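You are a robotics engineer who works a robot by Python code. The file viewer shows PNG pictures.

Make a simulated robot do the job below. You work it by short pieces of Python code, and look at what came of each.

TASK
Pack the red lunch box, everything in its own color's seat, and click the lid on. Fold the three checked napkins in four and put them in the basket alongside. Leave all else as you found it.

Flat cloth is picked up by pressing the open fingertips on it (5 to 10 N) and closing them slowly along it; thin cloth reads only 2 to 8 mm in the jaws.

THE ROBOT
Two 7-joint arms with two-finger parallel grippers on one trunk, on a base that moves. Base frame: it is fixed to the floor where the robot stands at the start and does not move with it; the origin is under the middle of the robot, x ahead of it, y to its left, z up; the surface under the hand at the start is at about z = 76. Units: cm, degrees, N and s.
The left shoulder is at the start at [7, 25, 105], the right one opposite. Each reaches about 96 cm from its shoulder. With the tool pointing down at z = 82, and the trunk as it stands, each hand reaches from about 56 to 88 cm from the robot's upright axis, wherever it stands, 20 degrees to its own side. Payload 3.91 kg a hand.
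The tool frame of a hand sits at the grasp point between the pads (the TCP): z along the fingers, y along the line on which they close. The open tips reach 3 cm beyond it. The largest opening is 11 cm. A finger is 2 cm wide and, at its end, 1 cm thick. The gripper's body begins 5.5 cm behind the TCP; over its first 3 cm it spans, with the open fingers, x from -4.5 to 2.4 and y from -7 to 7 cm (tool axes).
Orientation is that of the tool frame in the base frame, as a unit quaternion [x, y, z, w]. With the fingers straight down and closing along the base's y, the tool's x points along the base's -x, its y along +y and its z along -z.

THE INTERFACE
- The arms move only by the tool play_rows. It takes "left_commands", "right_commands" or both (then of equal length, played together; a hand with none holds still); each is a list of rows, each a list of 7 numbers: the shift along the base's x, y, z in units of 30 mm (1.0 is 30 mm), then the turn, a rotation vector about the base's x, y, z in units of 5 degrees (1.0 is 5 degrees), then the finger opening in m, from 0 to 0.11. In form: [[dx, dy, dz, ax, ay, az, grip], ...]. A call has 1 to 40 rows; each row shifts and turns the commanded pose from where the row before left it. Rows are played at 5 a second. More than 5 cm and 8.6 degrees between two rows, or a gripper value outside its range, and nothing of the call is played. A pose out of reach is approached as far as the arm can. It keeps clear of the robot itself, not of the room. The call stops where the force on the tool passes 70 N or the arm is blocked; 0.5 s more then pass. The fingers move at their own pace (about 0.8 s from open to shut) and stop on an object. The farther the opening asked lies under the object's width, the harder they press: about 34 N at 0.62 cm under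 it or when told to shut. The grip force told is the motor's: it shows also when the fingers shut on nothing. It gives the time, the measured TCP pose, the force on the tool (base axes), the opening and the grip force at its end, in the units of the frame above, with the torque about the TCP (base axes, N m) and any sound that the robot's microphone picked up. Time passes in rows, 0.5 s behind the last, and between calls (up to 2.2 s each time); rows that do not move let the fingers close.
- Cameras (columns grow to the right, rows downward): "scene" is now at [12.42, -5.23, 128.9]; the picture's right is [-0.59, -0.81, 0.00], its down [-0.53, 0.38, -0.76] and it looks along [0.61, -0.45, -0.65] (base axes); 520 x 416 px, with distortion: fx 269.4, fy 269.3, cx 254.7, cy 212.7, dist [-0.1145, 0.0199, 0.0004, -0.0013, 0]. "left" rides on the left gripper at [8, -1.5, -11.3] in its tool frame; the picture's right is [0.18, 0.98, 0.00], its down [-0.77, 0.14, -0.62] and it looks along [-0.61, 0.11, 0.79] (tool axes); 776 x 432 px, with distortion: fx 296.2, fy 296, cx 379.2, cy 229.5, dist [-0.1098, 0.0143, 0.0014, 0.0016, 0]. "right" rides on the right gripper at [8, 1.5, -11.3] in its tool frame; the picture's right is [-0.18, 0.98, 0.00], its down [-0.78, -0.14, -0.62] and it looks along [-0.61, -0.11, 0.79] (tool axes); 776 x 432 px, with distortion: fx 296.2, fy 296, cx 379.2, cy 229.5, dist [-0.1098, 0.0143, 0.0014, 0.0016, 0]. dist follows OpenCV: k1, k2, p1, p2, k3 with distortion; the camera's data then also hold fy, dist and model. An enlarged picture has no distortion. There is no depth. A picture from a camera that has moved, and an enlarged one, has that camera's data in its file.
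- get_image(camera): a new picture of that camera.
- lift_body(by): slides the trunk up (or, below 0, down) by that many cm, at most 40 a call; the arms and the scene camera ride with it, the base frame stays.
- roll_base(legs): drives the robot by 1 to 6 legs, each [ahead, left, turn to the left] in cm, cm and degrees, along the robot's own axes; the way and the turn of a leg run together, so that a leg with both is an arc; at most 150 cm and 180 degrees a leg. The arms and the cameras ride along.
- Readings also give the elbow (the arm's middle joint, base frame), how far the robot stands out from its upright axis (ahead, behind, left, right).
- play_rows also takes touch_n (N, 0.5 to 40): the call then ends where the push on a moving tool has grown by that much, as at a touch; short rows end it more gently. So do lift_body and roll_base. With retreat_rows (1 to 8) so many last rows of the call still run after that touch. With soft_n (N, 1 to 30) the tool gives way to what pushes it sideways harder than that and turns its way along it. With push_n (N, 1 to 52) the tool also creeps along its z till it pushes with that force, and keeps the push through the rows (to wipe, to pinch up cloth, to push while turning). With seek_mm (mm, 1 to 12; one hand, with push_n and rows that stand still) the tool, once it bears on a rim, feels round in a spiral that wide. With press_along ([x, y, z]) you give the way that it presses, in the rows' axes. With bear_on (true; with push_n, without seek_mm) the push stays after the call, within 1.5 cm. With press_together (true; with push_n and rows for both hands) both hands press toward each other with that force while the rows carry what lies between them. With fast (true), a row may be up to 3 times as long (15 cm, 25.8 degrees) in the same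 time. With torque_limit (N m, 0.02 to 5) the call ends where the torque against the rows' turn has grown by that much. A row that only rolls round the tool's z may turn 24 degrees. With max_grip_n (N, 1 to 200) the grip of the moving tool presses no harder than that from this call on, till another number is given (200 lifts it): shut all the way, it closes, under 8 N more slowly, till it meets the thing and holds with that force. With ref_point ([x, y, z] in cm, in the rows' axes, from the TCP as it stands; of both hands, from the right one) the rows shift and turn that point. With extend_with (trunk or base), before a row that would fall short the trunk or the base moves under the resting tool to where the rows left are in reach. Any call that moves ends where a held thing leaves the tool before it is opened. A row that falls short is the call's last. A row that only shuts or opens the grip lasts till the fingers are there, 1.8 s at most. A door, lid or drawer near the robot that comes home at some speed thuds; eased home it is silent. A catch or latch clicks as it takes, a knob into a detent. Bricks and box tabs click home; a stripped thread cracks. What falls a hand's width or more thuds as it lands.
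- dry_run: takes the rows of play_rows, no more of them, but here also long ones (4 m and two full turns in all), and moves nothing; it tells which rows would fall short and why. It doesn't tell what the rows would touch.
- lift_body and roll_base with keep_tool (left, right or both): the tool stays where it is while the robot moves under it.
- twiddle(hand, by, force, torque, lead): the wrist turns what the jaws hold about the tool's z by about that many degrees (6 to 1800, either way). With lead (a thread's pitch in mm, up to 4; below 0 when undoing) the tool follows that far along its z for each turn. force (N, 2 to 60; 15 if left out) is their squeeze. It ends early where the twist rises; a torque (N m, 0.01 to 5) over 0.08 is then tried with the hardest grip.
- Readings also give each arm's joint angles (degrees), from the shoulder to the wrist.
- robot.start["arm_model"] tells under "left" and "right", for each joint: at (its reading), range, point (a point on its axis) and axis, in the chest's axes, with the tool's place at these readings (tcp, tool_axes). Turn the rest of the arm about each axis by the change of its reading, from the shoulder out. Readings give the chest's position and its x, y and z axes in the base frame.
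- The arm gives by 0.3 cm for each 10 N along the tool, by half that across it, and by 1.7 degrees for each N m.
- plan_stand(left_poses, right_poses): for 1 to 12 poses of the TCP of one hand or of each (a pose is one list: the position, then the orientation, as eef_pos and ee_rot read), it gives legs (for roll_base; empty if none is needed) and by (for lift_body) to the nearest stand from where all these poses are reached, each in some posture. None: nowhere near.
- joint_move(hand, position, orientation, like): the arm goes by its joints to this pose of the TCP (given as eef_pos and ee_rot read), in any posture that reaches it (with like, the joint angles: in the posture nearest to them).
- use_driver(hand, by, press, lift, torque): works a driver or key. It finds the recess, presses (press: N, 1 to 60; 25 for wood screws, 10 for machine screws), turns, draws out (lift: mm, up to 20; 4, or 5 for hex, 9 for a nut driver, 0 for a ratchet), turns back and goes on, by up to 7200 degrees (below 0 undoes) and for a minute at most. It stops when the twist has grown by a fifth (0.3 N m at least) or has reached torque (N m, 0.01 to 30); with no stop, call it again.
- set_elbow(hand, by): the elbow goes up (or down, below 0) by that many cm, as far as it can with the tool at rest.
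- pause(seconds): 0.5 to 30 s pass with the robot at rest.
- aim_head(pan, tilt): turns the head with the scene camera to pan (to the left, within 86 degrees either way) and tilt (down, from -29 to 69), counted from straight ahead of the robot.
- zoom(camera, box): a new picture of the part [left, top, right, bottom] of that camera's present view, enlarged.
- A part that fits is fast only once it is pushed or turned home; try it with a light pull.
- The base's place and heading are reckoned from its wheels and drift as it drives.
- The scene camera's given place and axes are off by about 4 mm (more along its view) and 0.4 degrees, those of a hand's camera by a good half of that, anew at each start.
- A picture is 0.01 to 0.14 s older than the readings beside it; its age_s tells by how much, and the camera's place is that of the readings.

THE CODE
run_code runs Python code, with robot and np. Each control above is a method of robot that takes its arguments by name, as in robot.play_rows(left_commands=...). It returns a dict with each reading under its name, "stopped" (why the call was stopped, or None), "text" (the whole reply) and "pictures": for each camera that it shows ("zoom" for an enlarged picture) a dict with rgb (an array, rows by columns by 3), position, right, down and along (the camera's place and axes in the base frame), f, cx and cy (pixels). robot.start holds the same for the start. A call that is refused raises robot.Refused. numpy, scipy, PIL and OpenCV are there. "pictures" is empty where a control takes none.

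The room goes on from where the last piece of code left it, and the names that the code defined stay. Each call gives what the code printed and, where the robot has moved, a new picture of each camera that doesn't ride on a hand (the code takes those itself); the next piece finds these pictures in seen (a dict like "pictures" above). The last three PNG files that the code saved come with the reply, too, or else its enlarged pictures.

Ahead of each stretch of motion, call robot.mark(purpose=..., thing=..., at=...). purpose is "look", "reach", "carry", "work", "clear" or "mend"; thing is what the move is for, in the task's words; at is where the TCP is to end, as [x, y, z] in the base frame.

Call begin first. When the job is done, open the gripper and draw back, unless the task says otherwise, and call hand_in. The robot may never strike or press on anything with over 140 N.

Request:
begin()

```text
The code runs in /workdir/runs/start0.
time_s: 0.0
left_eef_pos: [50.04, -6.72, 90.32]
left_ee_rot: [-0.002, 1.0, -0.001, 0.002]
left_force: [0.0, 0.0, 0.0]
left_wrist_torque: [0.0, 0.0, 0.0]
left_finger_gap: 11.0
left_finger_force: 0.0
left_joint angles: [88.8, 10.1, -82.0, 98.9, -90.4, 97.7, -91.1]
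left_elbow: [46.71, 30.11, 104.52]
right_eef_pos: [21.01, -66.06, 99.13]
right_ee_rot: [-0.002, 1.0, 0.001, -0.002]
right_force: [0.0, 0.0, 0.0]
right_wrist_torque: [0.0, 0.0, 0.0]
right_finger_gap: 11.0
right_finger_force: 0.0
right_joint angles: [106.2, 14.5, 75.7, 114.5, 71.6, 92.4, 48.4]
right_elbow: [43.6, -36.9, 116.09]
trunk travel left (down, up): [-48.5, 45.5]
robot x, y, heading: [-0.04, -0.04, -0.1]
stands out: [54.0, 29.0, 36.0, 73.0]
chest position: [0.41, -0.14, 104.94]
chest axes: [[1.0, 0.0, -0.0037], [0.0, 1.0, 0.0015], [0.0037, -0.0015, 1.0]]
head pan, tilt: [-36.0, 40.3]
at 0 s; pictures: scene
```

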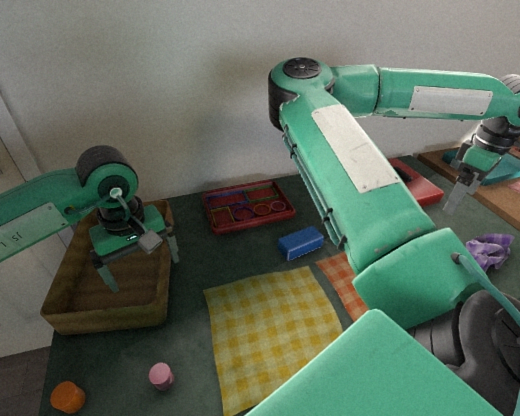

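```python
import numpy as np, cv2
from PIL import Image
def save(p,name,scale=1):
    im=Image.fromarray(np.asarray(p['rgb']).astype('uint8'))
    if scale!=1: im=im.resize((int(im.width*scale),int(im.height*scale)),Image.LANCZOS)
    im.save(name)
print(robot.start.keys())
print(robot.start['arm_model'])
pics={}
for c in ['scene','left','right']:
    r=robot.get_image(camera=c)
    p=r['pictures'][c]; pics[c]=p
    print({k:v for k,v in p.items() if k!='rgb'})
    save(p,c+'.png',2)
```

```text
dict_keys(['stopped', 'text', 'time_s', 'left_eef_pos', 'left_ee_rot', 'left_force', 'left_wrist_torque', 'left_finger_gap', 'left_finger_force', 'left_joint angles', 'left_elbow', 'right_eef_pos', 'right_ee_rot', 'right_force', 'right_wrist_torque', 'right_finger_gap', 'right_finger_force', 'right_joint angles', 'right_elbow', 'trunk travel left (down, up)', 'robot x, y, heading', 'stands out', 'chest position', 'chest axes', 'head pan, tilt', 'pictures', 'arm_model'])
{'left': {'at': [88.84, 10.12, -81.97, 98.91, -90.38, 97.72, -91.11], 'range': [[-66.0, 170.0], [-23.0, 147.0], [-147.0, 147.0], [2.0, 144.0], [-164.0, 164.0], [-115.0, 115.0], [-172.0, 172.0]], 'point': [[6.61, 17.6, 0.03], [6.61, 25.16, 0.02], [18.42, 27.27, -0.18], [46.33, 30.24, -0.36], [48.59, 18.56, 1.29], [49.13, -6.35, 4.8], [49.2, -6.37, -0.7]], 'axis': [[0.0, -1.0, 0.0015], [0.0165, 0.0015, 0.9999], [-0.9843, -0.1757, 0.0165], [0.0082, -0.1391, -0.9903], [-0.0217, 0.99, -0.1392], [0.9997, 0.0235, 0.0118], [-0.0119, 0.0046, 0.9999]], 'slides': [False, False, False, False, False, False, False], 'tcp': [49.36, -6.43, -14.2], 'tool_axes': [[-0.9999, -0.0041, -0.0118], [-0.0041, 1.0, -0.0047], [0.0119, -0.0046, -0.9999]]}, 'right': {'at': [106.18, 14.52, 75.7, 114.45, 71.63, 92.44, 48.36], 'range': [[-66.0,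 170.0], [-23.0, 147.0], [-147.0, 147.0], [2.0, 144.0], [-164.0, 164.0], [-115.0, 115.0], [-172.0, 172.0]], 'point': [[6.61, -17.28, 0.08], [6.61, -24.84, 0.1], [17.75, -27.84, 3.38], [43.15, -36.73, 11.38], [36.77, -46.84, 12.51], [20.16, -65.71, 13.55], [20.19, -65.72, 8.05]], 'axis': [[0.0, -1.0, 0.0015], [0.2823, -0.0015, -0.9593], [0.9287, -0.2503, 0.2737], [0.2141, -0.2406, -0.9467], [-0.6601, -0.7501, 0.0413], [0.7508, -0.6605, 0.0047], [0.0044, -0.0021, -1.0]], 'slides': [False, False, False, False, False, False, False], 'tcp': [20.25, -65.75, -5.45], 'tool_axes': [[-1.0, -0.0052, -0.0044], [-0.0052, 1.0, -0.0022], [0.0044, -0.0021, -1.0]]}}
{'position': array([ 12.42,  -5.23, 128.9 ]), 'right': array([-0.5873, -0.8093,  0.001 ]), 'down': array([-0.5268,  0.3814, -0.7596]), 'along': array([ 0.6145, -0.4467, -0.6503]), 'f': 269.4, 'cx': 254.7, 'cy': 212.7, 'fy': 269.3, 'dist': array([-0.1145,  0.0199,  0.0004, -0.0013,  0.    ]), 'model': 'radial', 'age_s': 0.021}
{'position': array([ 42.02,  -8.18, 101.64]), 'right': array([-0.1813,  0.9835, -0.0014]), 'down': array([0.7731, 0.1435, 0.6177]), 'along': array([ 0.6077,  0.1109, -0.7863]), 'f': 296.2, 'cx': 379.2, 'cy': 229.5, 'fy': 296.0, 'dist': array([-0.1098,  0.0143,  0.0014,  0.0016,  0.    ]), 'model': 'radial', 'age_s': 0.051}
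{'position': array([ 12.95, -64.66, 110.41]), 'right': array([0.174 , 0.9847, 0.001 ]), 'down': array([ 0.7787, -0.1382,  0.612 ]), 'along': array([ 0.6028, -0.1057, -0.7909]), 'f': 296.2, 'cx': 379.2, 'cy': 229.5, 'fy': 296.0, 'dist': array([-0.1098,  0.0143,  0.0014,  0.0016,  0.    ]), 'model': 'radial', 'age_s': 0.03}
at 0 s; pictures: scene.png, left.png, right.png
```

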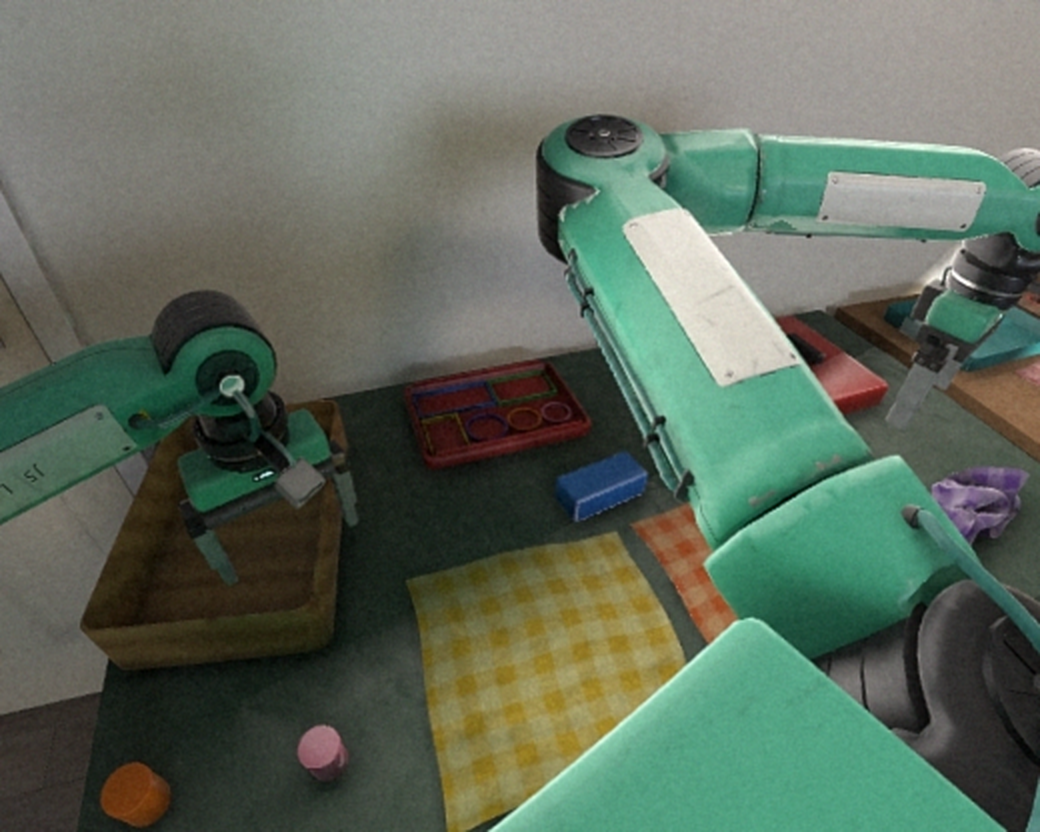

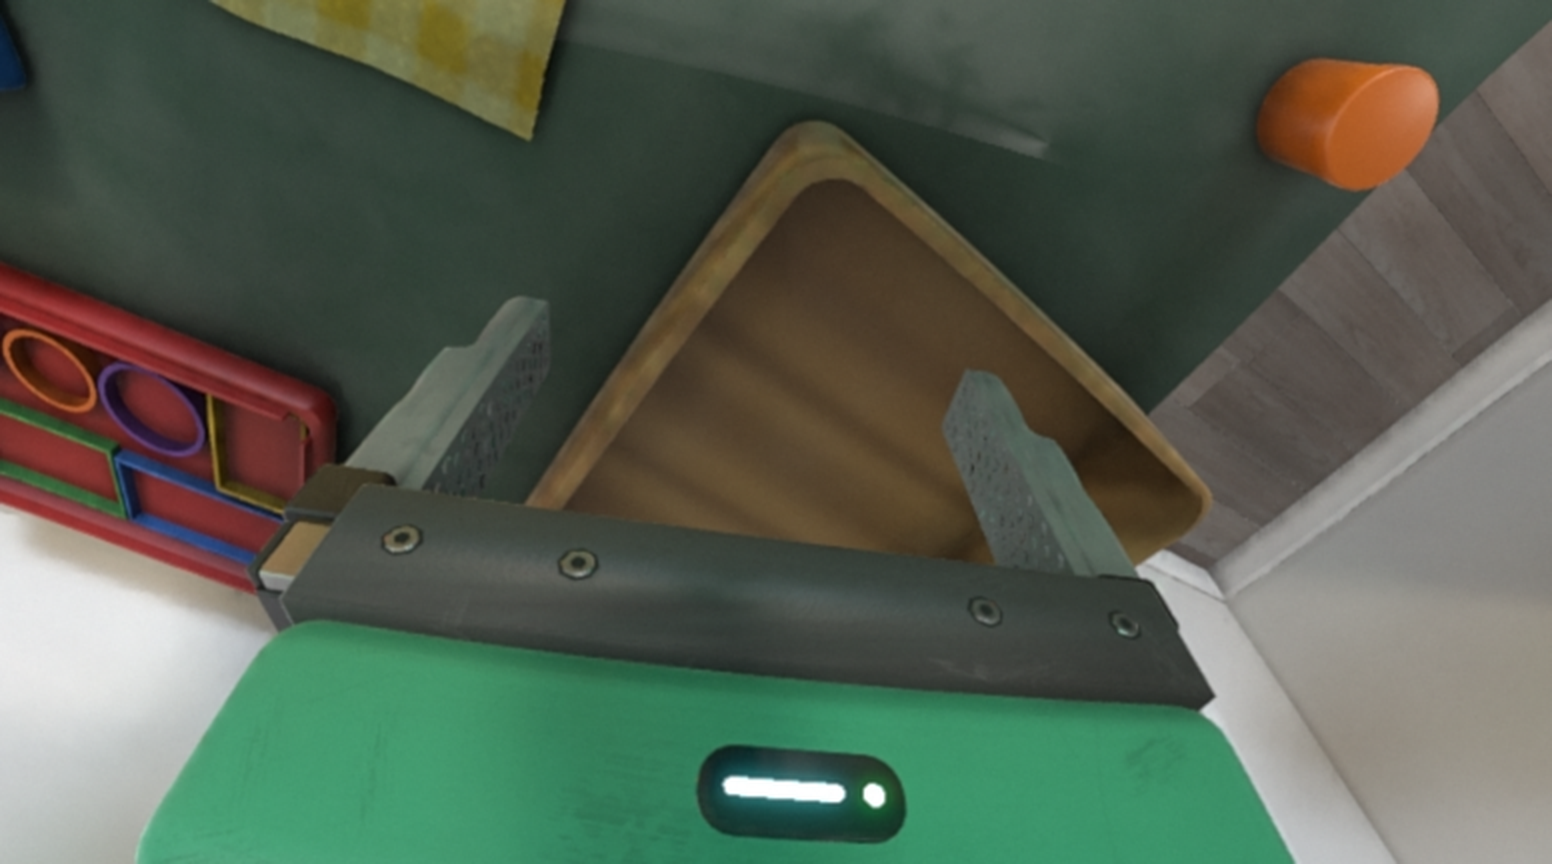

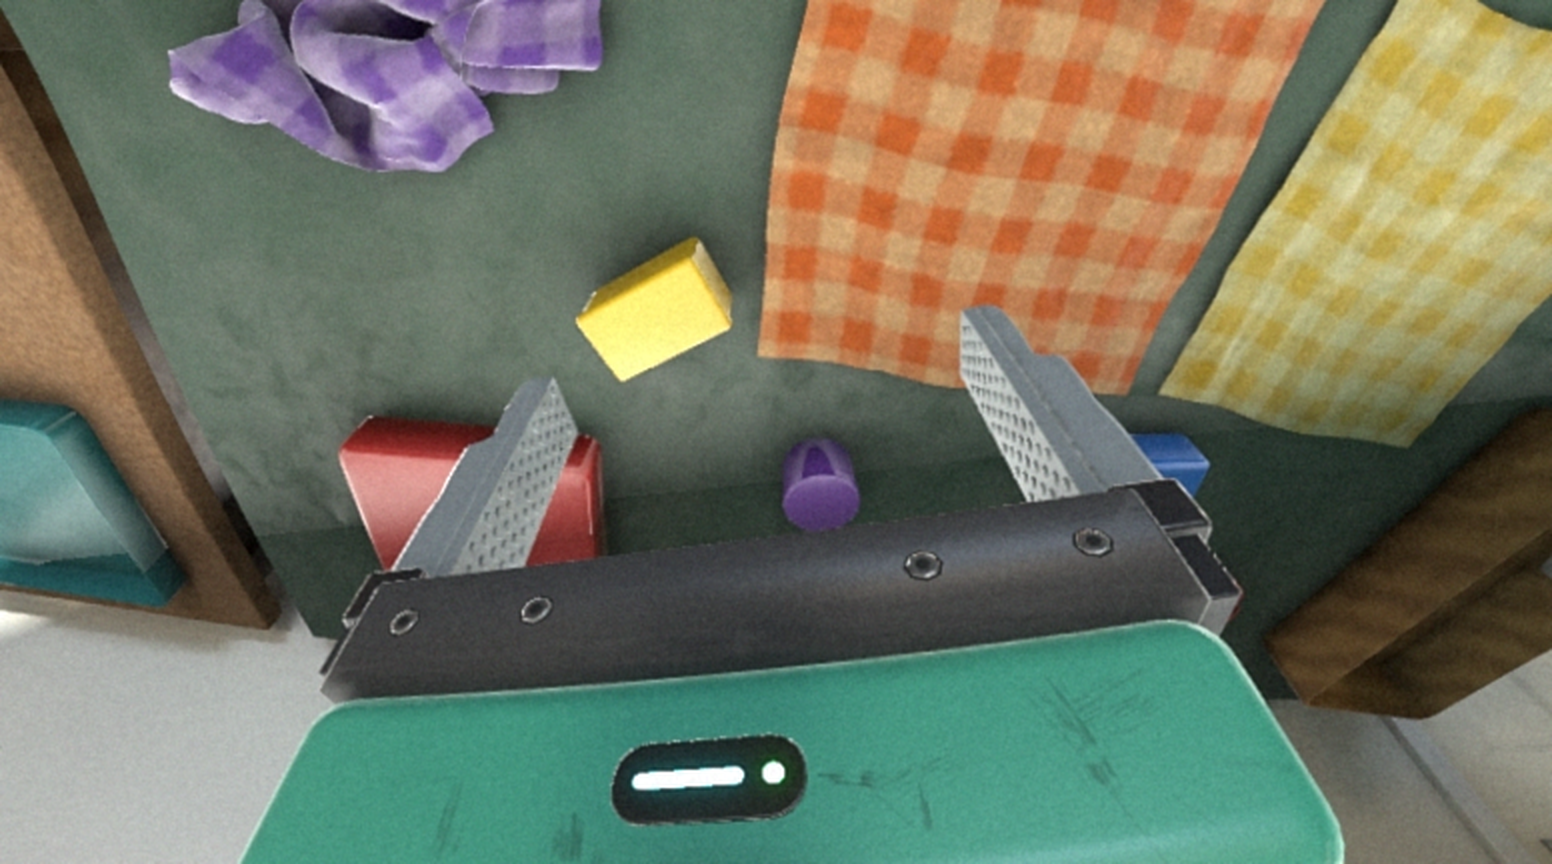

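```python
from PIL import ImageDraw
from scipy.spatial.transform import Rotation as Rot
def camK(p):
    K=np.array([[p['f'],0,p['cx']],[0,p.get('fy',p['f']),p['cy']],[0,0,1.]])
    d=np.array(p.get('dist',np.zeros(5)),float) if p.get('dist',None) is not None else np.zeros(5)
    R=np.array([p['right'],p['down'],p['along']],float)
    return K,d,R,np.array(p['position'],float)
def ray(p,u,v):
    K,d,R,C=camK(p)
    xy=cv2.undistortPointsIter(np.array([[[u,v]]],float),K,d,None,None,(cv2.TERM_CRITERIA_COUNT|cv2.TERM_CRITERIA_EPS,100,1e-9))[0,0]
    w=R.T@np.array([xy[0],xy[1],1.])
    return C,w/np.linalg.norm(w)
def hit(p,u,v,z=76):
    C,w=ray(p,u,v)
    return C+w*(z-C[2])/w[2]
def proj(p,P):
    K,d,R,C=camK(p)
    P=np.asarray(P,float)
    q=(P-C)@R.T
    x=q[...,0]/q[...,2]; y=q[...,1]/q[...,2]
    r2=x*x+y*y
    f=1+d[0]*r2+d[1]*r2*r2+d[4]*r2**3
    xd=x*f+2*d[2]*x*y+d[3]*(r2+2*x*x); yd=y*f+d[2]*(r2+2*y*y)+2*d[3]*x*y
    uv=np.stack([K[0,0]*xd+K[0,2],K[1,1]*yd+K[1,2]],-1)
    bad=(q[...,2]<=0.01)|(r2>5)
    uv[bad]=-1e4
    return uv
def tri(obs):
    A=np.zeros((3,3));b=np.zeros(3);rs=[]
    for p,u,v in obs:
        C,w=ray(p,u,v);M=np.eye(3)-np.outer(w,w);A+=M;b+=M@C;rs.append((C,M))
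    X=np.linalg.solve(A,b)
    return X,[float(np.linalg.norm(M@(X-C))) for C,M in rs]
def ortho(p,xr,yr,z=76,s=10,grid=10,name=None,gain=1.0):
    # picture: up=+x, right=-y
    xs=np.arange(xr[1],xr[0],-1/s); ys=np.arange(yr[1],yr[0],-1/s)
    X,Y=np.meshgrid(xs,ys,indexing='ij')
    uv=proj(p,np.stack([X,Y,np.full_like(X,z)],-1)).astype('float32')
    im=cv2.remap(np.asarray(p['rgb']).astype('uint8'),uv[...,0],uv[...,1],cv2.INTER_CUBIC)
    if gain!=1: im=(255*(im/255.)**(1/gain)).astype('uint8')
    I=Image.fromarray(im); D=ImageDraw.Draw(I,'RGBA')
    if grid:
        for x in np.arange(np.ceil(xr[0]/grid)*grid,xr[1]+1e-6,grid):
            D.line([(0,(xr[1]-x)*s),(I.width,(xr[1]-x)*s)],fill=(255,255,255,70)); D.text((2,(xr[1]-x)*s+1),'x%g'%x,fill=(255,255,0))
        for y in np.arange(np.ceil(yr[0]/grid)*grid,yr[1]+1e-6,grid):
            D.line([((yr[1]-y)*s,0),((yr[1]-y)*s,I.height)],fill=(255,255,255,70)); D.text(((yr[1]-y)*s+2,2),'y%g'%y,fill=(255,255,0))
    if name: I.save(name)
    return I
ortho(pics['scene'],(-20,100),(-120,30),s=8,name='o1.png',gain=1.4)
ortho(pics['right'],(-20,100),(-120,30),s=8,name='o2.png',gain=1.2)
ortho(pics['left'],(-20,100),(-120,30),s=8,name='o3.png',gain=1.2)
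```

```text
at 0 s; pictures: o1.png, o2.png, o3.png
```

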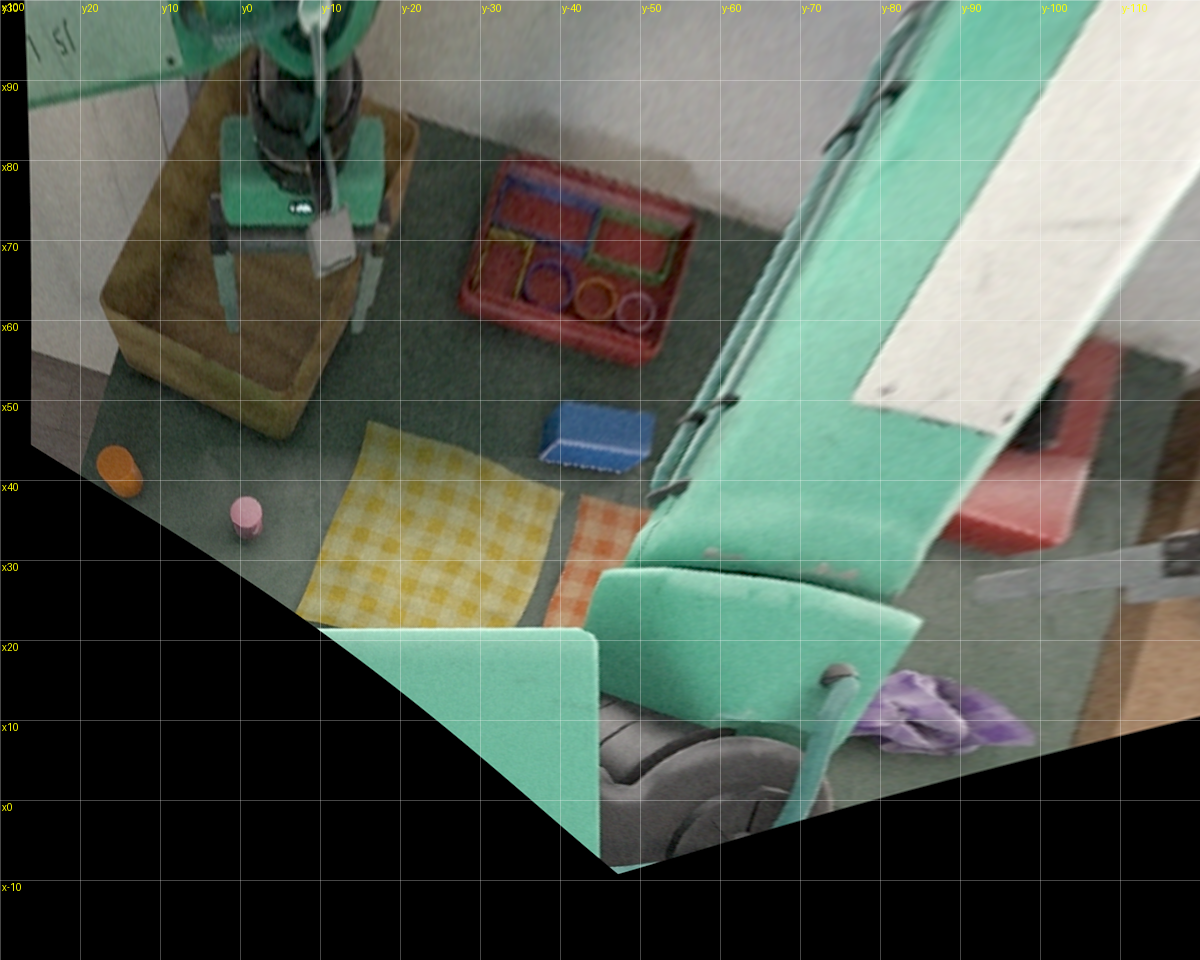

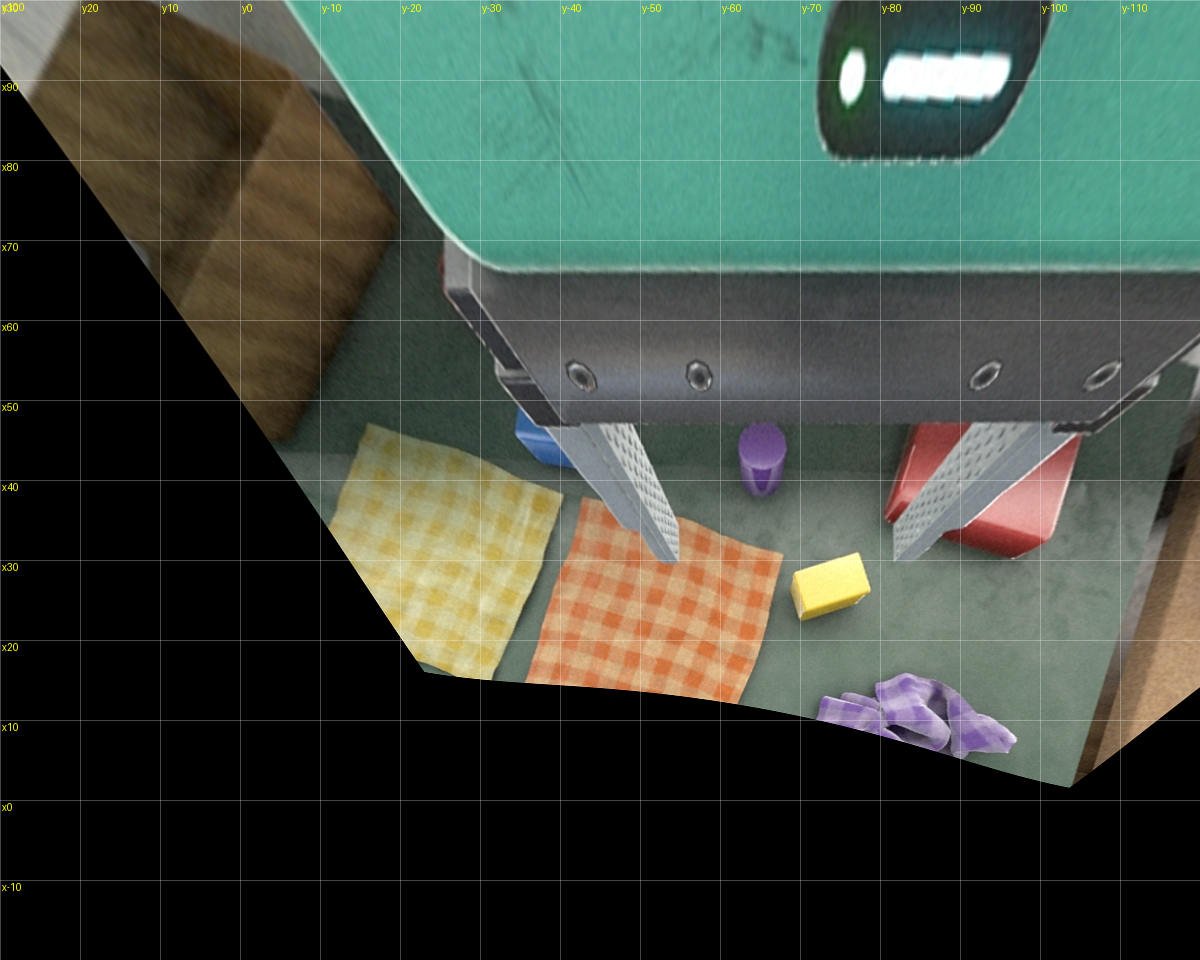

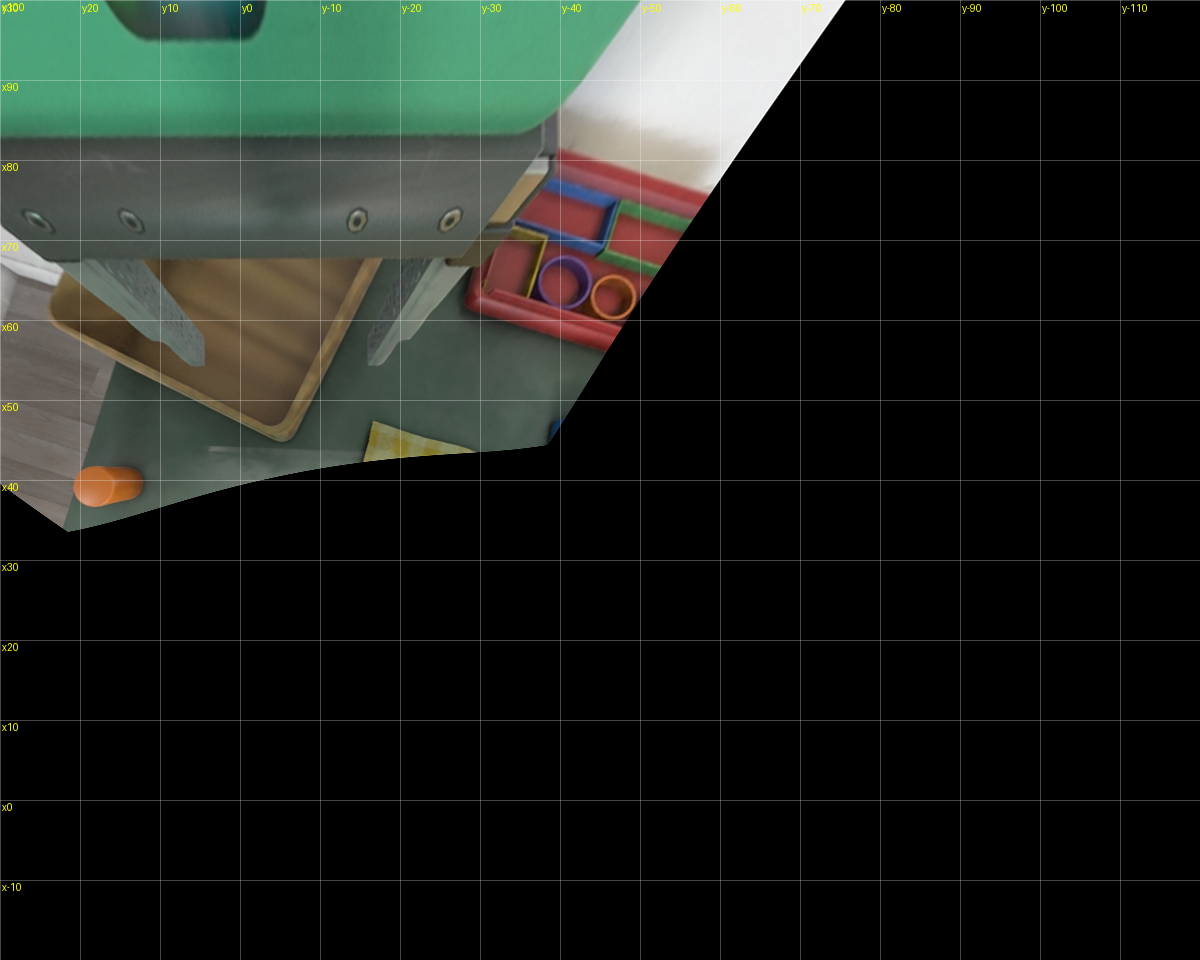

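```python
def zoom(cam,box,name=None,gain=1.0):
    r=robot.zoom(camera=cam,box=[int(b) for b in box]); p=r['pictures']['zoom']
    if name:
        im=np.asarray(p['rgb']).astype(float)
        if gain!=1: im=255*(im/255)**(1/gain)
        Image.fromarray(im.astype('uint8')).save(name)
    return p
z1=zoom('scene',[190,165,330,277],'z1.png',1.5)
print({k:v for k,v in z1.items() if k!='rgb'},z1['rgb'].shape)
z2=zoom('scene',[380,130,520,290],'z2.png',1.2)
z3=zoom('left',[0,100,200,320],'z3.png',1.2)
```

```text
{'position': array([ 12.42,  -5.23, 128.9 ]), 'right': array([-0.5873, -0.8093,  0.001 ]), 'down': array([-0.5268,  0.3814, -0.7596]), 'along': array([ 0.6145, -0.4467, -0.6503]), 'f': 986.3, 'cx': 239.6, 'cy': 177.6, 'age_s': 0.021} (417, 520, 3)
at 0 s; pictures: z1.png, z2.png, z3.png
```

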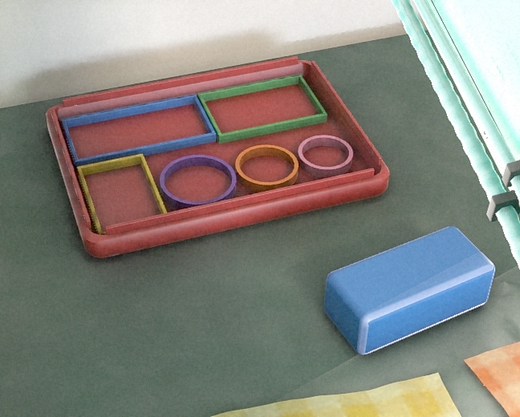

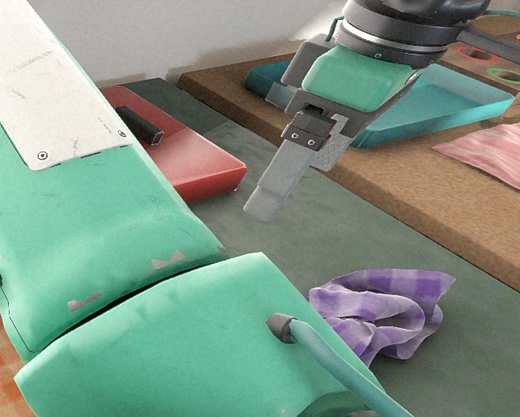

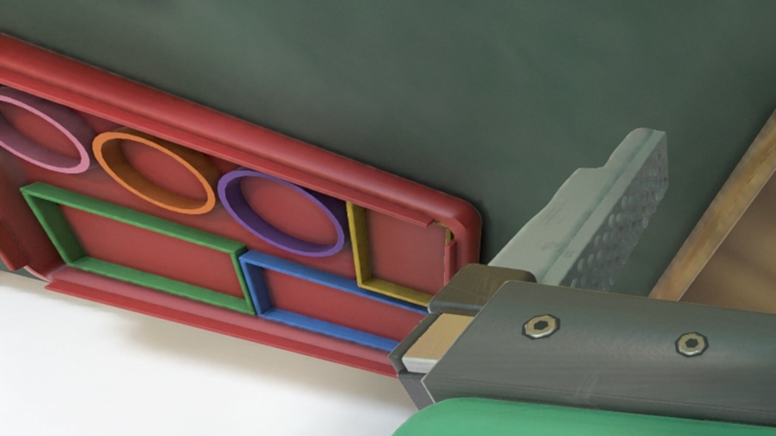

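```python
robot.mark(purpose="look",thing="table, green item")
r=robot.aim_head(pan=15,tilt=58)
print(r['text'])
p=robot.get_image(camera='scene')['pictures']['scene']; pics['s2']=p
save(p,'s.png',2)
ortho(p,(-20,100),(-90,60),s=7,name='o1.png',gain=1.4)
```

```text
time_s: 1.6
left_eef_pos: [50.06, -6.76, 90.33]
left_ee_rot: [-0.002, 1.0, 0.0, 0.002]
left_force: [0.1, 0.1, 0.1]
left_wrist_torque: [-0.02, 0.01, 0.0]
left_finger_gap: 11.0
left_finger_force: 0.1
left_joint angles: [88.9, 10.0, -82.0, 98.8, -90.3, 97.8, -91.2]
left_elbow: [46.7, 30.02, 104.5]
right_eef_pos: [21.04, -66.1, 99.11]
right_ee_rot: [-0.002, 1.0, 0.001, -0.002]
right_force: [-0.1, 0.0, -0.4]
right_wrist_torque: [0.0, -0.01, 0.0]
right_finger_gap: 11.0
right_finger_force: 0.0
right_joint angles: [106.1, 14.6, 75.7, 114.3, 71.6, 92.5, 48.4]
right_elbow: [43.6, -36.9, 116.09]
trunk travel left (down, up): [-48.5, 45.5]
robot x, y, heading: [-0.04, -0.04, -0.1]
stands out: [54.0, 29.0, 36.0, 73.0]
chest position: [0.41, -0.14, 104.94]
chest axes: [[1.0, 0.0, -0.0038], [0.0, 1.0, 0.0015], [0.0038, -0.0015, 1.0]]
head pan, tilt: [15.0, 58.0]
at 2 s; pictures: scene, s.png, o1.png
```

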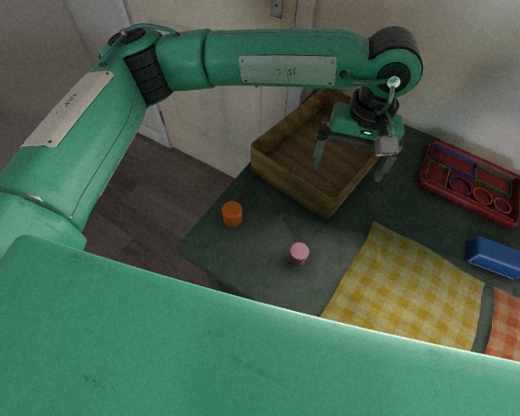

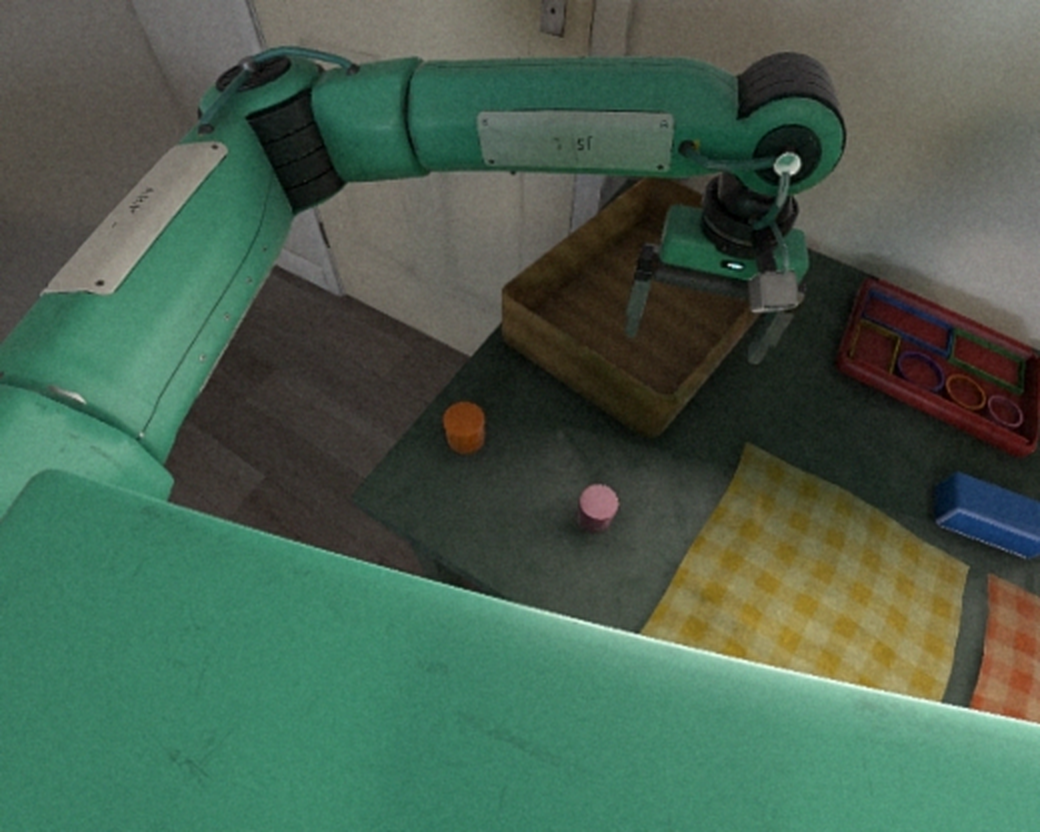

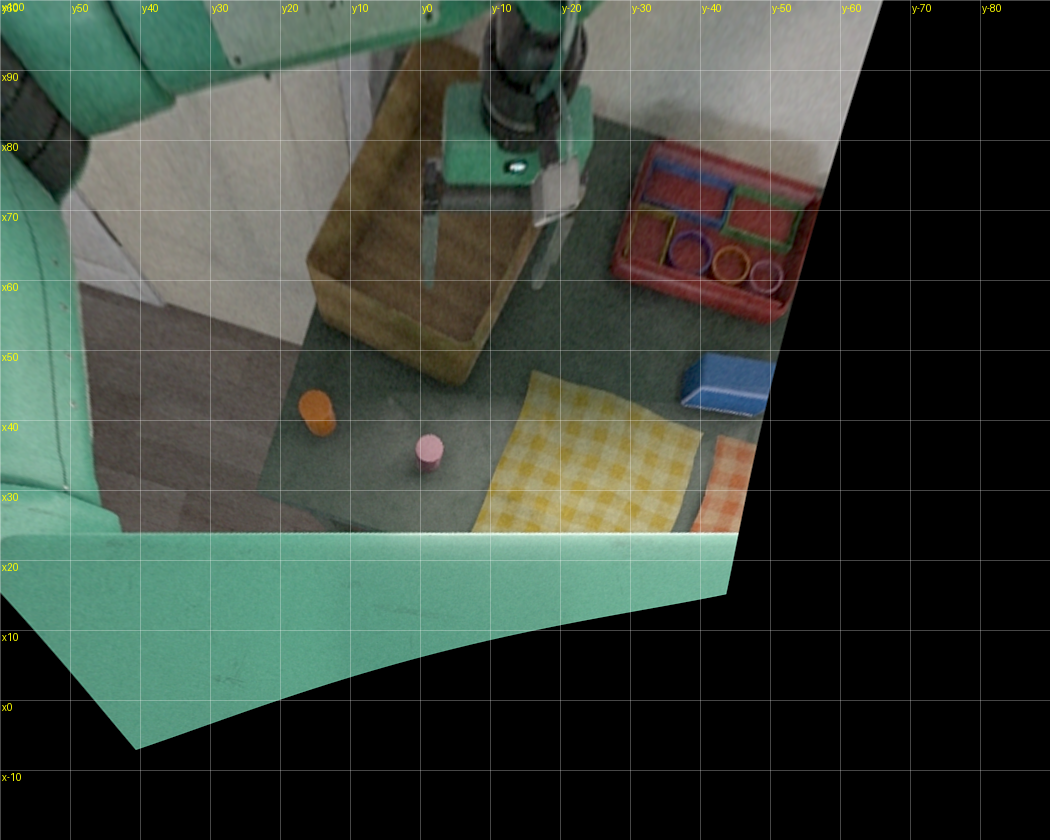

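```python
AM=robot.start['arm_model']
def fk_chest(hand,q):
    m=AM[hand]; R=np.eye(3); t=np.zeros(3); pts=[];axs=[]
    for i in range(7):
        a=np.array(m['axis'][i]);a/=np.linalg.norm(a); p=np.array(m['point'][i])
        pts.append(R@p+t); axs.append(R@a)
        Ri=Rot.from_rotvec(a*np.radians(q[i]-m['at'][i])).as_matrix()
        t=R@(p-Ri@p)+t; R=R@Ri
    return R@np.array(m['tcp'])+t, R@np.array(m['tool_axes']).T, np.array(pts), np.array(axs)
for h in ['left','right']:
    P,Rm,pts,axs=fk_chest(h,AM[h]['at']); print(P,Rm.round(2),pts.round(1))
def dry(hand,rows):
    try:
        r=robot.dry_run(**{hand+'_commands':rows}); return r['text']
    except robot.Refused as e: return 'REF '+str(e)
cur=np.array([50.06,-6.76,90.33])
for tgt in [(34.5,-1.2,79),(39.5,14.5,79),(30,10,79),(25,10,79),(45,-43,79),(65,-40,80),(72,-38,80)]:
    d=(np.array(tgt)-cur)/3
    print(tgt,dry('left',[[*d,0,0,0,0.06]]))
```

```text
[ 49.36  -6.43 -14.2 ] [[-1.   -0.    0.01]
 [-0.    1.   -0.  ]
 [-0.01 -0.   -1.  ]] [[ 6.6 17.6  0. ]
 [ 6.6 25.2  0. ]
 [18.4 27.3 -0.2]
 [46.3 30.2 -0.4]
 [48.6 18.6  1.3]
 [49.1 -6.4  4.8]
 [49.2 -6.4 -0.7]]
[ 20.25 -65.75  -5.45] [[-1.   -0.01  0.  ]
 [-0.01  1.   -0.  ]
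 [-0.   -0.   -1.  ]] [[  6.6 -17.3   0.1]
 [  6.6 -24.8   0.1]
 [ 17.8 -27.8   3.4]
 [ 43.2 -36.7  11.4]
 [ 36.8 -46.8  12.5]
 [ 20.2 -65.7  13.6]
 [ 20.2 -65.7   8. ]]
(34.5, -1.2, 79) every row is in reach
(39.5, 14.5, 79) every row is in reach
(30, 10, 79) every row is in reach
(25, 10, 79) left hand would fall short: row 1 (row 1: joint 4 at its end (1 is at the shoulder); short by 4.4 cm and 0.0 degrees; the last pose is in reach with the trunk moved by 10.0 cm; with extend_with the robot looks for a place from which the rows are in reach)
(45, -43, 79) left hand would fall short: row 1 (row 1: joint 2 at its end (1 is at the shoulder); short by 13.9 cm and 0.0 degrees; no clear posture reaches the last pose from here; it does with the base 0.0 cm ahead and -20.0 to the left; with extend_with the robot looks for a place from which the rows are in reach)
(65, -40, 80) left hand would fall short: row 1 (row 1: joint 2 at its end (1 is at the shoulder); short by 15.4 cm and 0.0 degrees; no clear posture reaches the last pose from here; it does with the base 14.1 cm ahead and -14.1 to the left; with extend_with the robot looks for a place from which the rows are in reach)
(72, -38, 80) left hand would fall short: row 1 (row 1: joint 2 at its end (1 is at the shoulder); short by 17.0 cm and 0.0 degrees; no clear posture reaches the last pose from here; it does with the base 14.1 cm ahead and -14.1 to the left; with extend_with the robot looks for a place from which the rows are in reach)
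at 2 s; pictures: scene
```

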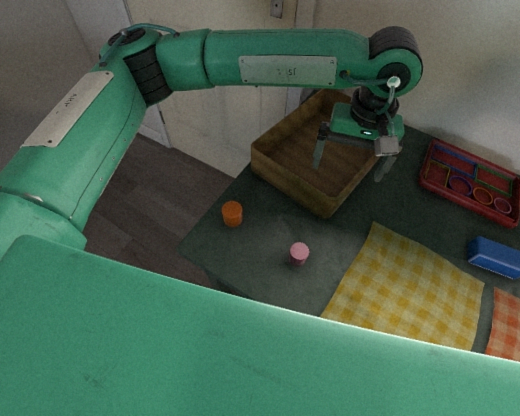

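```python
za=zoom('scene',[235,80,405,230],'z1.png',1.6)
zb=zoom('scene',[170,180,330,300],'z2.png',1.6)
zc=zoom('left',[330,0,776,300],'z3.png',1.1)
print(za['rgb'].shape,zb['rgb'].shape,zc['rgb'].shape)
```

```text
(417, 520, 3) (417, 520, 3) (436, 776, 3)
at 2 s; pictures: z1.png, z2.png, z3.png
```

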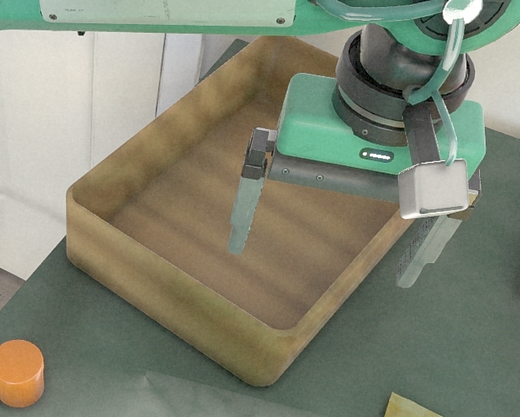

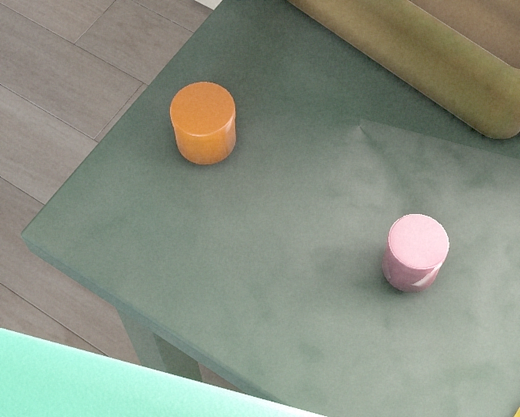

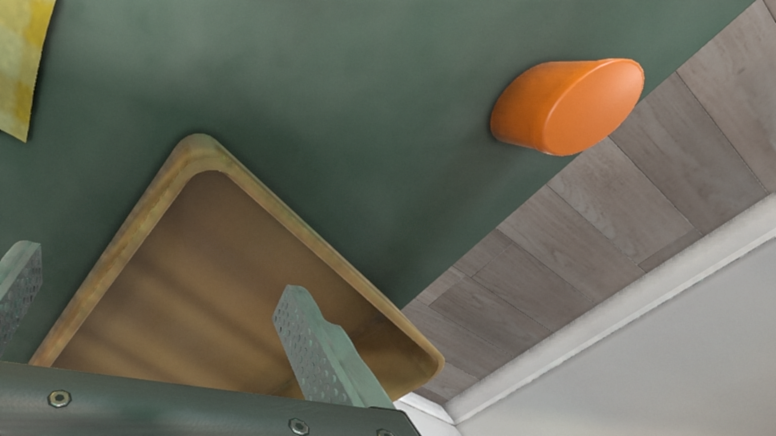

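```python
print('basket left rim corner',tri([(za,68,192),(zc,442,362)]))
print('basket near rim corner',tri([(za,284,333),(zc,210,165)]))
print('orange top',tri([(zb,203,108),(zc,595,107)]))
print('napkin corner',tri([(za,395,392),(zc,27,142)]))
print('table corner',hit(zb,22,236),hit(zb,222,2),hit(zb,290,416))
print('table left edge',hit(zc,403,308),hit(zc,755,0))
print('back edge',hit(z1,0,111),hit(z1,400,36))
for nm,(u,v) in dict(o=(203,108),p=(418,240)).items():
    print(nm,hit(zb,u,v,80))
print(hit(zb,170,108,80),hit(zb,236,108,80),hit(zb,388,238,80),hit(zb,449,242,80))
```

```text
basket left rim corner (array([54.4481682 , 13.71143776, 84.03336712]), [0.12089170320066364, 0.12089170320068403])
basket near rim corner (array([45.23278009, -5.48719972, 83.39393312]), [0.08117333594553079, 0.08117333594553067])
orange top (array([39.50327361, 13.81726215, 80.40078195]), [0.0750085410097752, 0.0750085410097738])
napkin corner (array([ 47.52174326, -16.55670136,  75.55736309]), [0.07215475818276693, 0.07215475818276935])
table corner [29.76730616 23.20126102 76.        ] [51.51480015 16.40610866 76.        ] [23.37925212  3.83185911 76.        ]
table left edge [54.72474385 15.72006791 76.        ] [33.43644527 22.4211205  76.        ]
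back edge [ 82.40096241 -29.58138599  76.        ] [ 70.55400118 -67.12329221  76.        ]
o [39.66969377 13.86958778 80.        ]
p [34.13118104 -1.11189817 80.        ]
[39.12299151 15.92600117 80.        ] [40.216276   11.81362588 80.        ] [33.80300037  0.61492514 80.        ] [34.4735209 -2.8904717 80.       ]
at 2 s; pictures: none, as the robot has not moved
```

```python
TH=np.radians(-17.45)
RT=np.array([[np.cos(TH),-np.sin(TH),0],[np.sin(TH),np.cos(TH),0],[0,0,1.]])  # table->base
def T2B(p): return RT@np.asarray(p,float)
def B2T(p): return RT.T@np.asarray(p,float)
ST={}
def upd(r):
    for k,v in r.items():
        if k not in('pictures','text'): ST[k]=v
    return r
upd(r)
def leg_to(u,v,hd=-17.45):
    x,y,h=ST['robot x, y, heading']
    d=T2B([u,v,0])[:2]-np.array([x,y]); th=np.radians(hd-h); a=-(np.radians(h)+th/2)
    b=np.array([[np.cos(a),-np.sin(a)],[np.sin(a),np.cos(a)]])@d/np.sinc(th/2/np.pi)
    return [float(b[0]),float(b[1]),float(hd-h)]
def brief(r):
    upd(r)
    print('t',r.get('time_s'),'stopped:',r.get('stopped'))
    for h in['left','right']:
        print(h,'T',B2T(r[h+'_eef_pos']).round(2),'F',r[h+'_force'],'tq',r[h+'_wrist_torque'],'gap',r[h+'_finger_gap'],'gf',r[h+'_finger_force'],'q',r[h+'_joint angles'])
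    std=('time_s','left_','right_','trunk travel','robot x','stands out','chest ','head pan')
    ex=[l for l in r['text'].split('\n') if not l.startswith(std)]
    if ex: print('\n'.join(ex))
L=leg_to(1,-20); print(L)
robot.mark(purpose="reach",thing="stand in front of the red lunch box")
r=robot.roll_base(legs=[L]); brief(r); print(r['robot x, y, heading'],r['stands out'])
r=robot.aim_head(pan=-12,tilt=48); upd(r)
def snap(c):
    return robot.get_image(camera=c)['pictures'][c]
def toT(p):
    q=dict(p)
    for k in['position','right','down','along']: q[k]=B2T(p[k])
    return q
sA=toT(snap('scene')); save(sA,'s.png',2)
rA=toT(snap('right')); save(rA,'r.png',1.5)
lA=toT(snap('left')); save(lA,'l.png',1.5)
```

```text
[-2.0022416639862497, -19.952536601666367, -17.349999999999998]
t 3.8 stopped: None
left T [ 51.13 -26.66  90.34] F [0.1, 0.2, -0.1] tq [-0.03, 0.01, 0.01] gap 11.0 gf 0.0 q [88.9, 10.1, -82.0, 98.9, -90.3, 97.8, -91.1]
right T [ 22.32 -86.13  99.15] F [0.2, -0.2, -0.3] tq [0.03, 0.03, 0.01] gap 11.0 gf 0.1 q [106.2, 14.5, 75.7, 114.4, 71.5, 92.5, 48.4]
[-5.2, -19.41, -17.3] [54.0, 29.0, 36.0, 73.0]
at 5 s; pictures: scene, s.png, r.png, l.png
```

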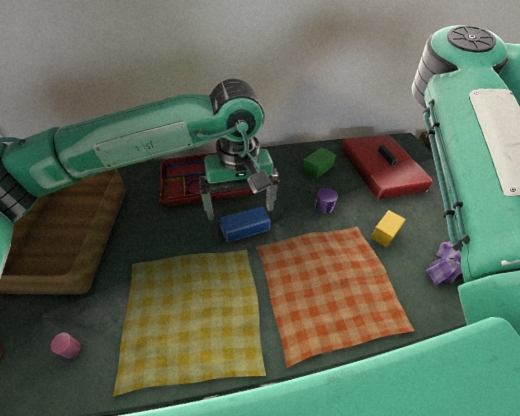

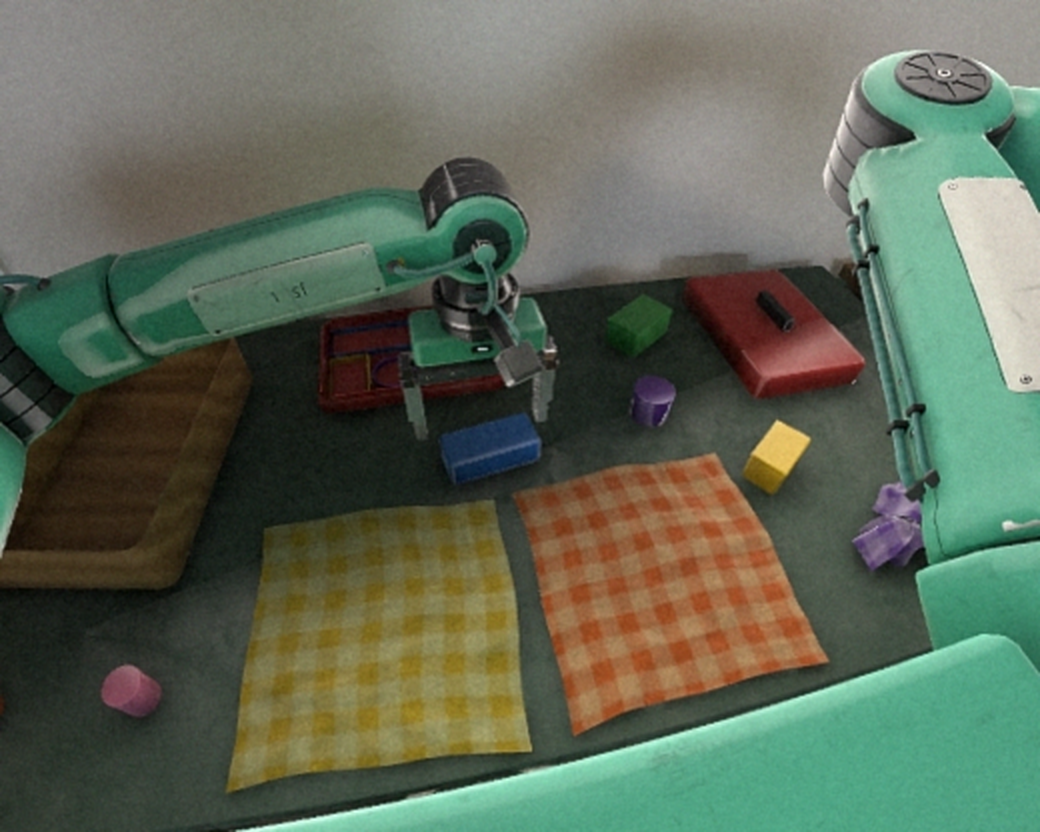

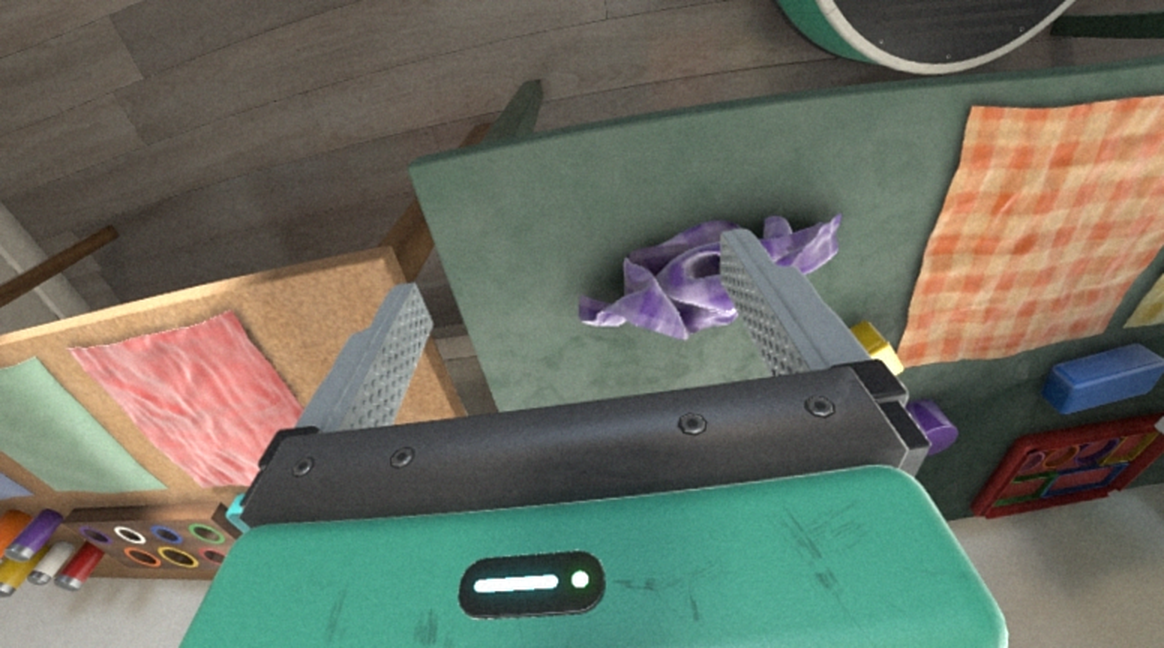

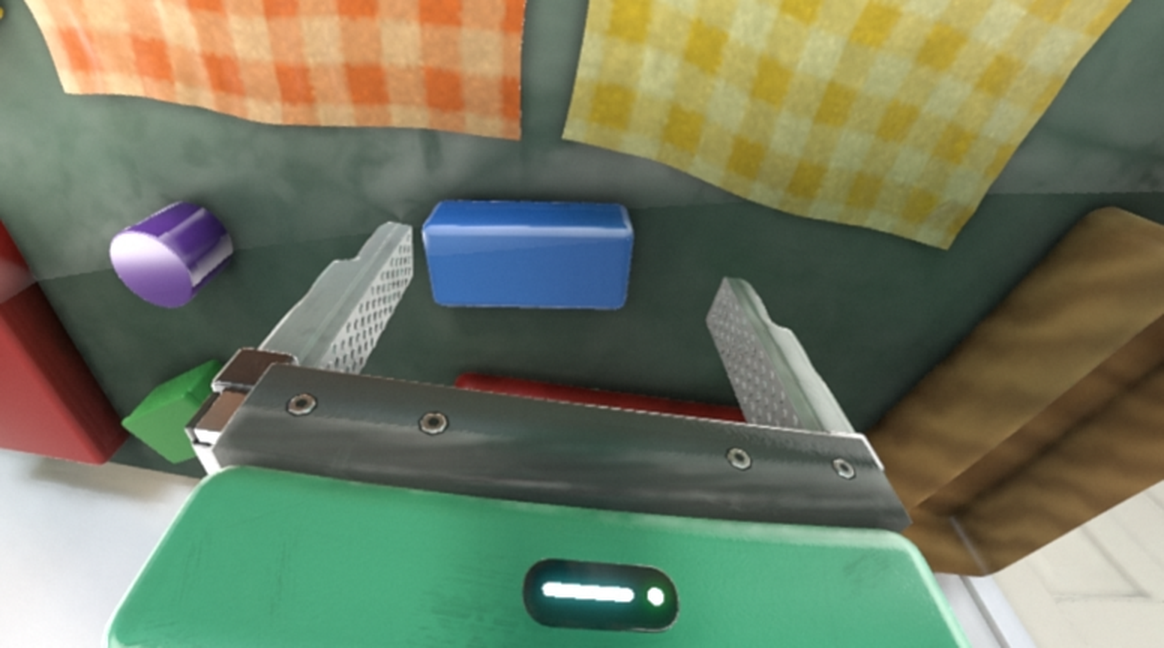

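```python
def zoomT(cam,box,name=None,gain=1.0,scale=1):
    p=toT(zoom(cam,box))
    if name: show(p,name,gain,scale)
    return p
def toimg(p,gain=1.0,scale=1):
    im=np.asarray(p['rgb']).astype(float)
    if gain!=1: im=255*(im/255)**(1/gain)
    I=Image.fromarray(im.astype('uint8'))
    if scale!=1: I=I.resize((int(I.width*scale),int(I.height*scale)),Image.BICUBIC)
    return I
def show(p,name,gain=1.0,scale=1,lines=None):
    I=toimg(p,gain,scale)
    if lines:
        D=ImageDraw.Draw(I)
        for ln in lines:
            uv=(proj(p,np.array(ln))+0.5)*scale-0.5
            if (uv>-5000).all(): D.line([tuple(x) for x in uv],fill=(255,255,255),width=1)
    if name: I.save(name)
    return I
def sheet(ims,name,cols=2):
    w=max(i.width for i in ims);h=max(i.height for i in ims);rows=(len(ims)+cols-1)//cols
    S=Image.new('RGB',(w*cols,h*rows))
    for k,i in enumerate(ims): S.paste(i,((k%cols)*w,(k//cols)*h))
    S.save(name)
zBs=zoomT('scene',[200,190,290,262]); zGs=zoomT('scene',[280,138,376,215]); zYs=zoomT('scene',[345,190,435,262]); zLs=zoomT('scene',[335,120,440,204])
sheet([toimg(z,1.3) for z in[zBs,zGs,zYs,zLs]],'a.png')
zBl=zoomT('left',[250,110,450,221],'b.png'); zGl=zoomT('left',[0,120,260,320],'c.png')
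ortho(sA,(15,90),(-100,35),s=10,name='o.png',gain=1.4)
```

```text
at 5 s; pictures: b.png, c.png, o.png
```

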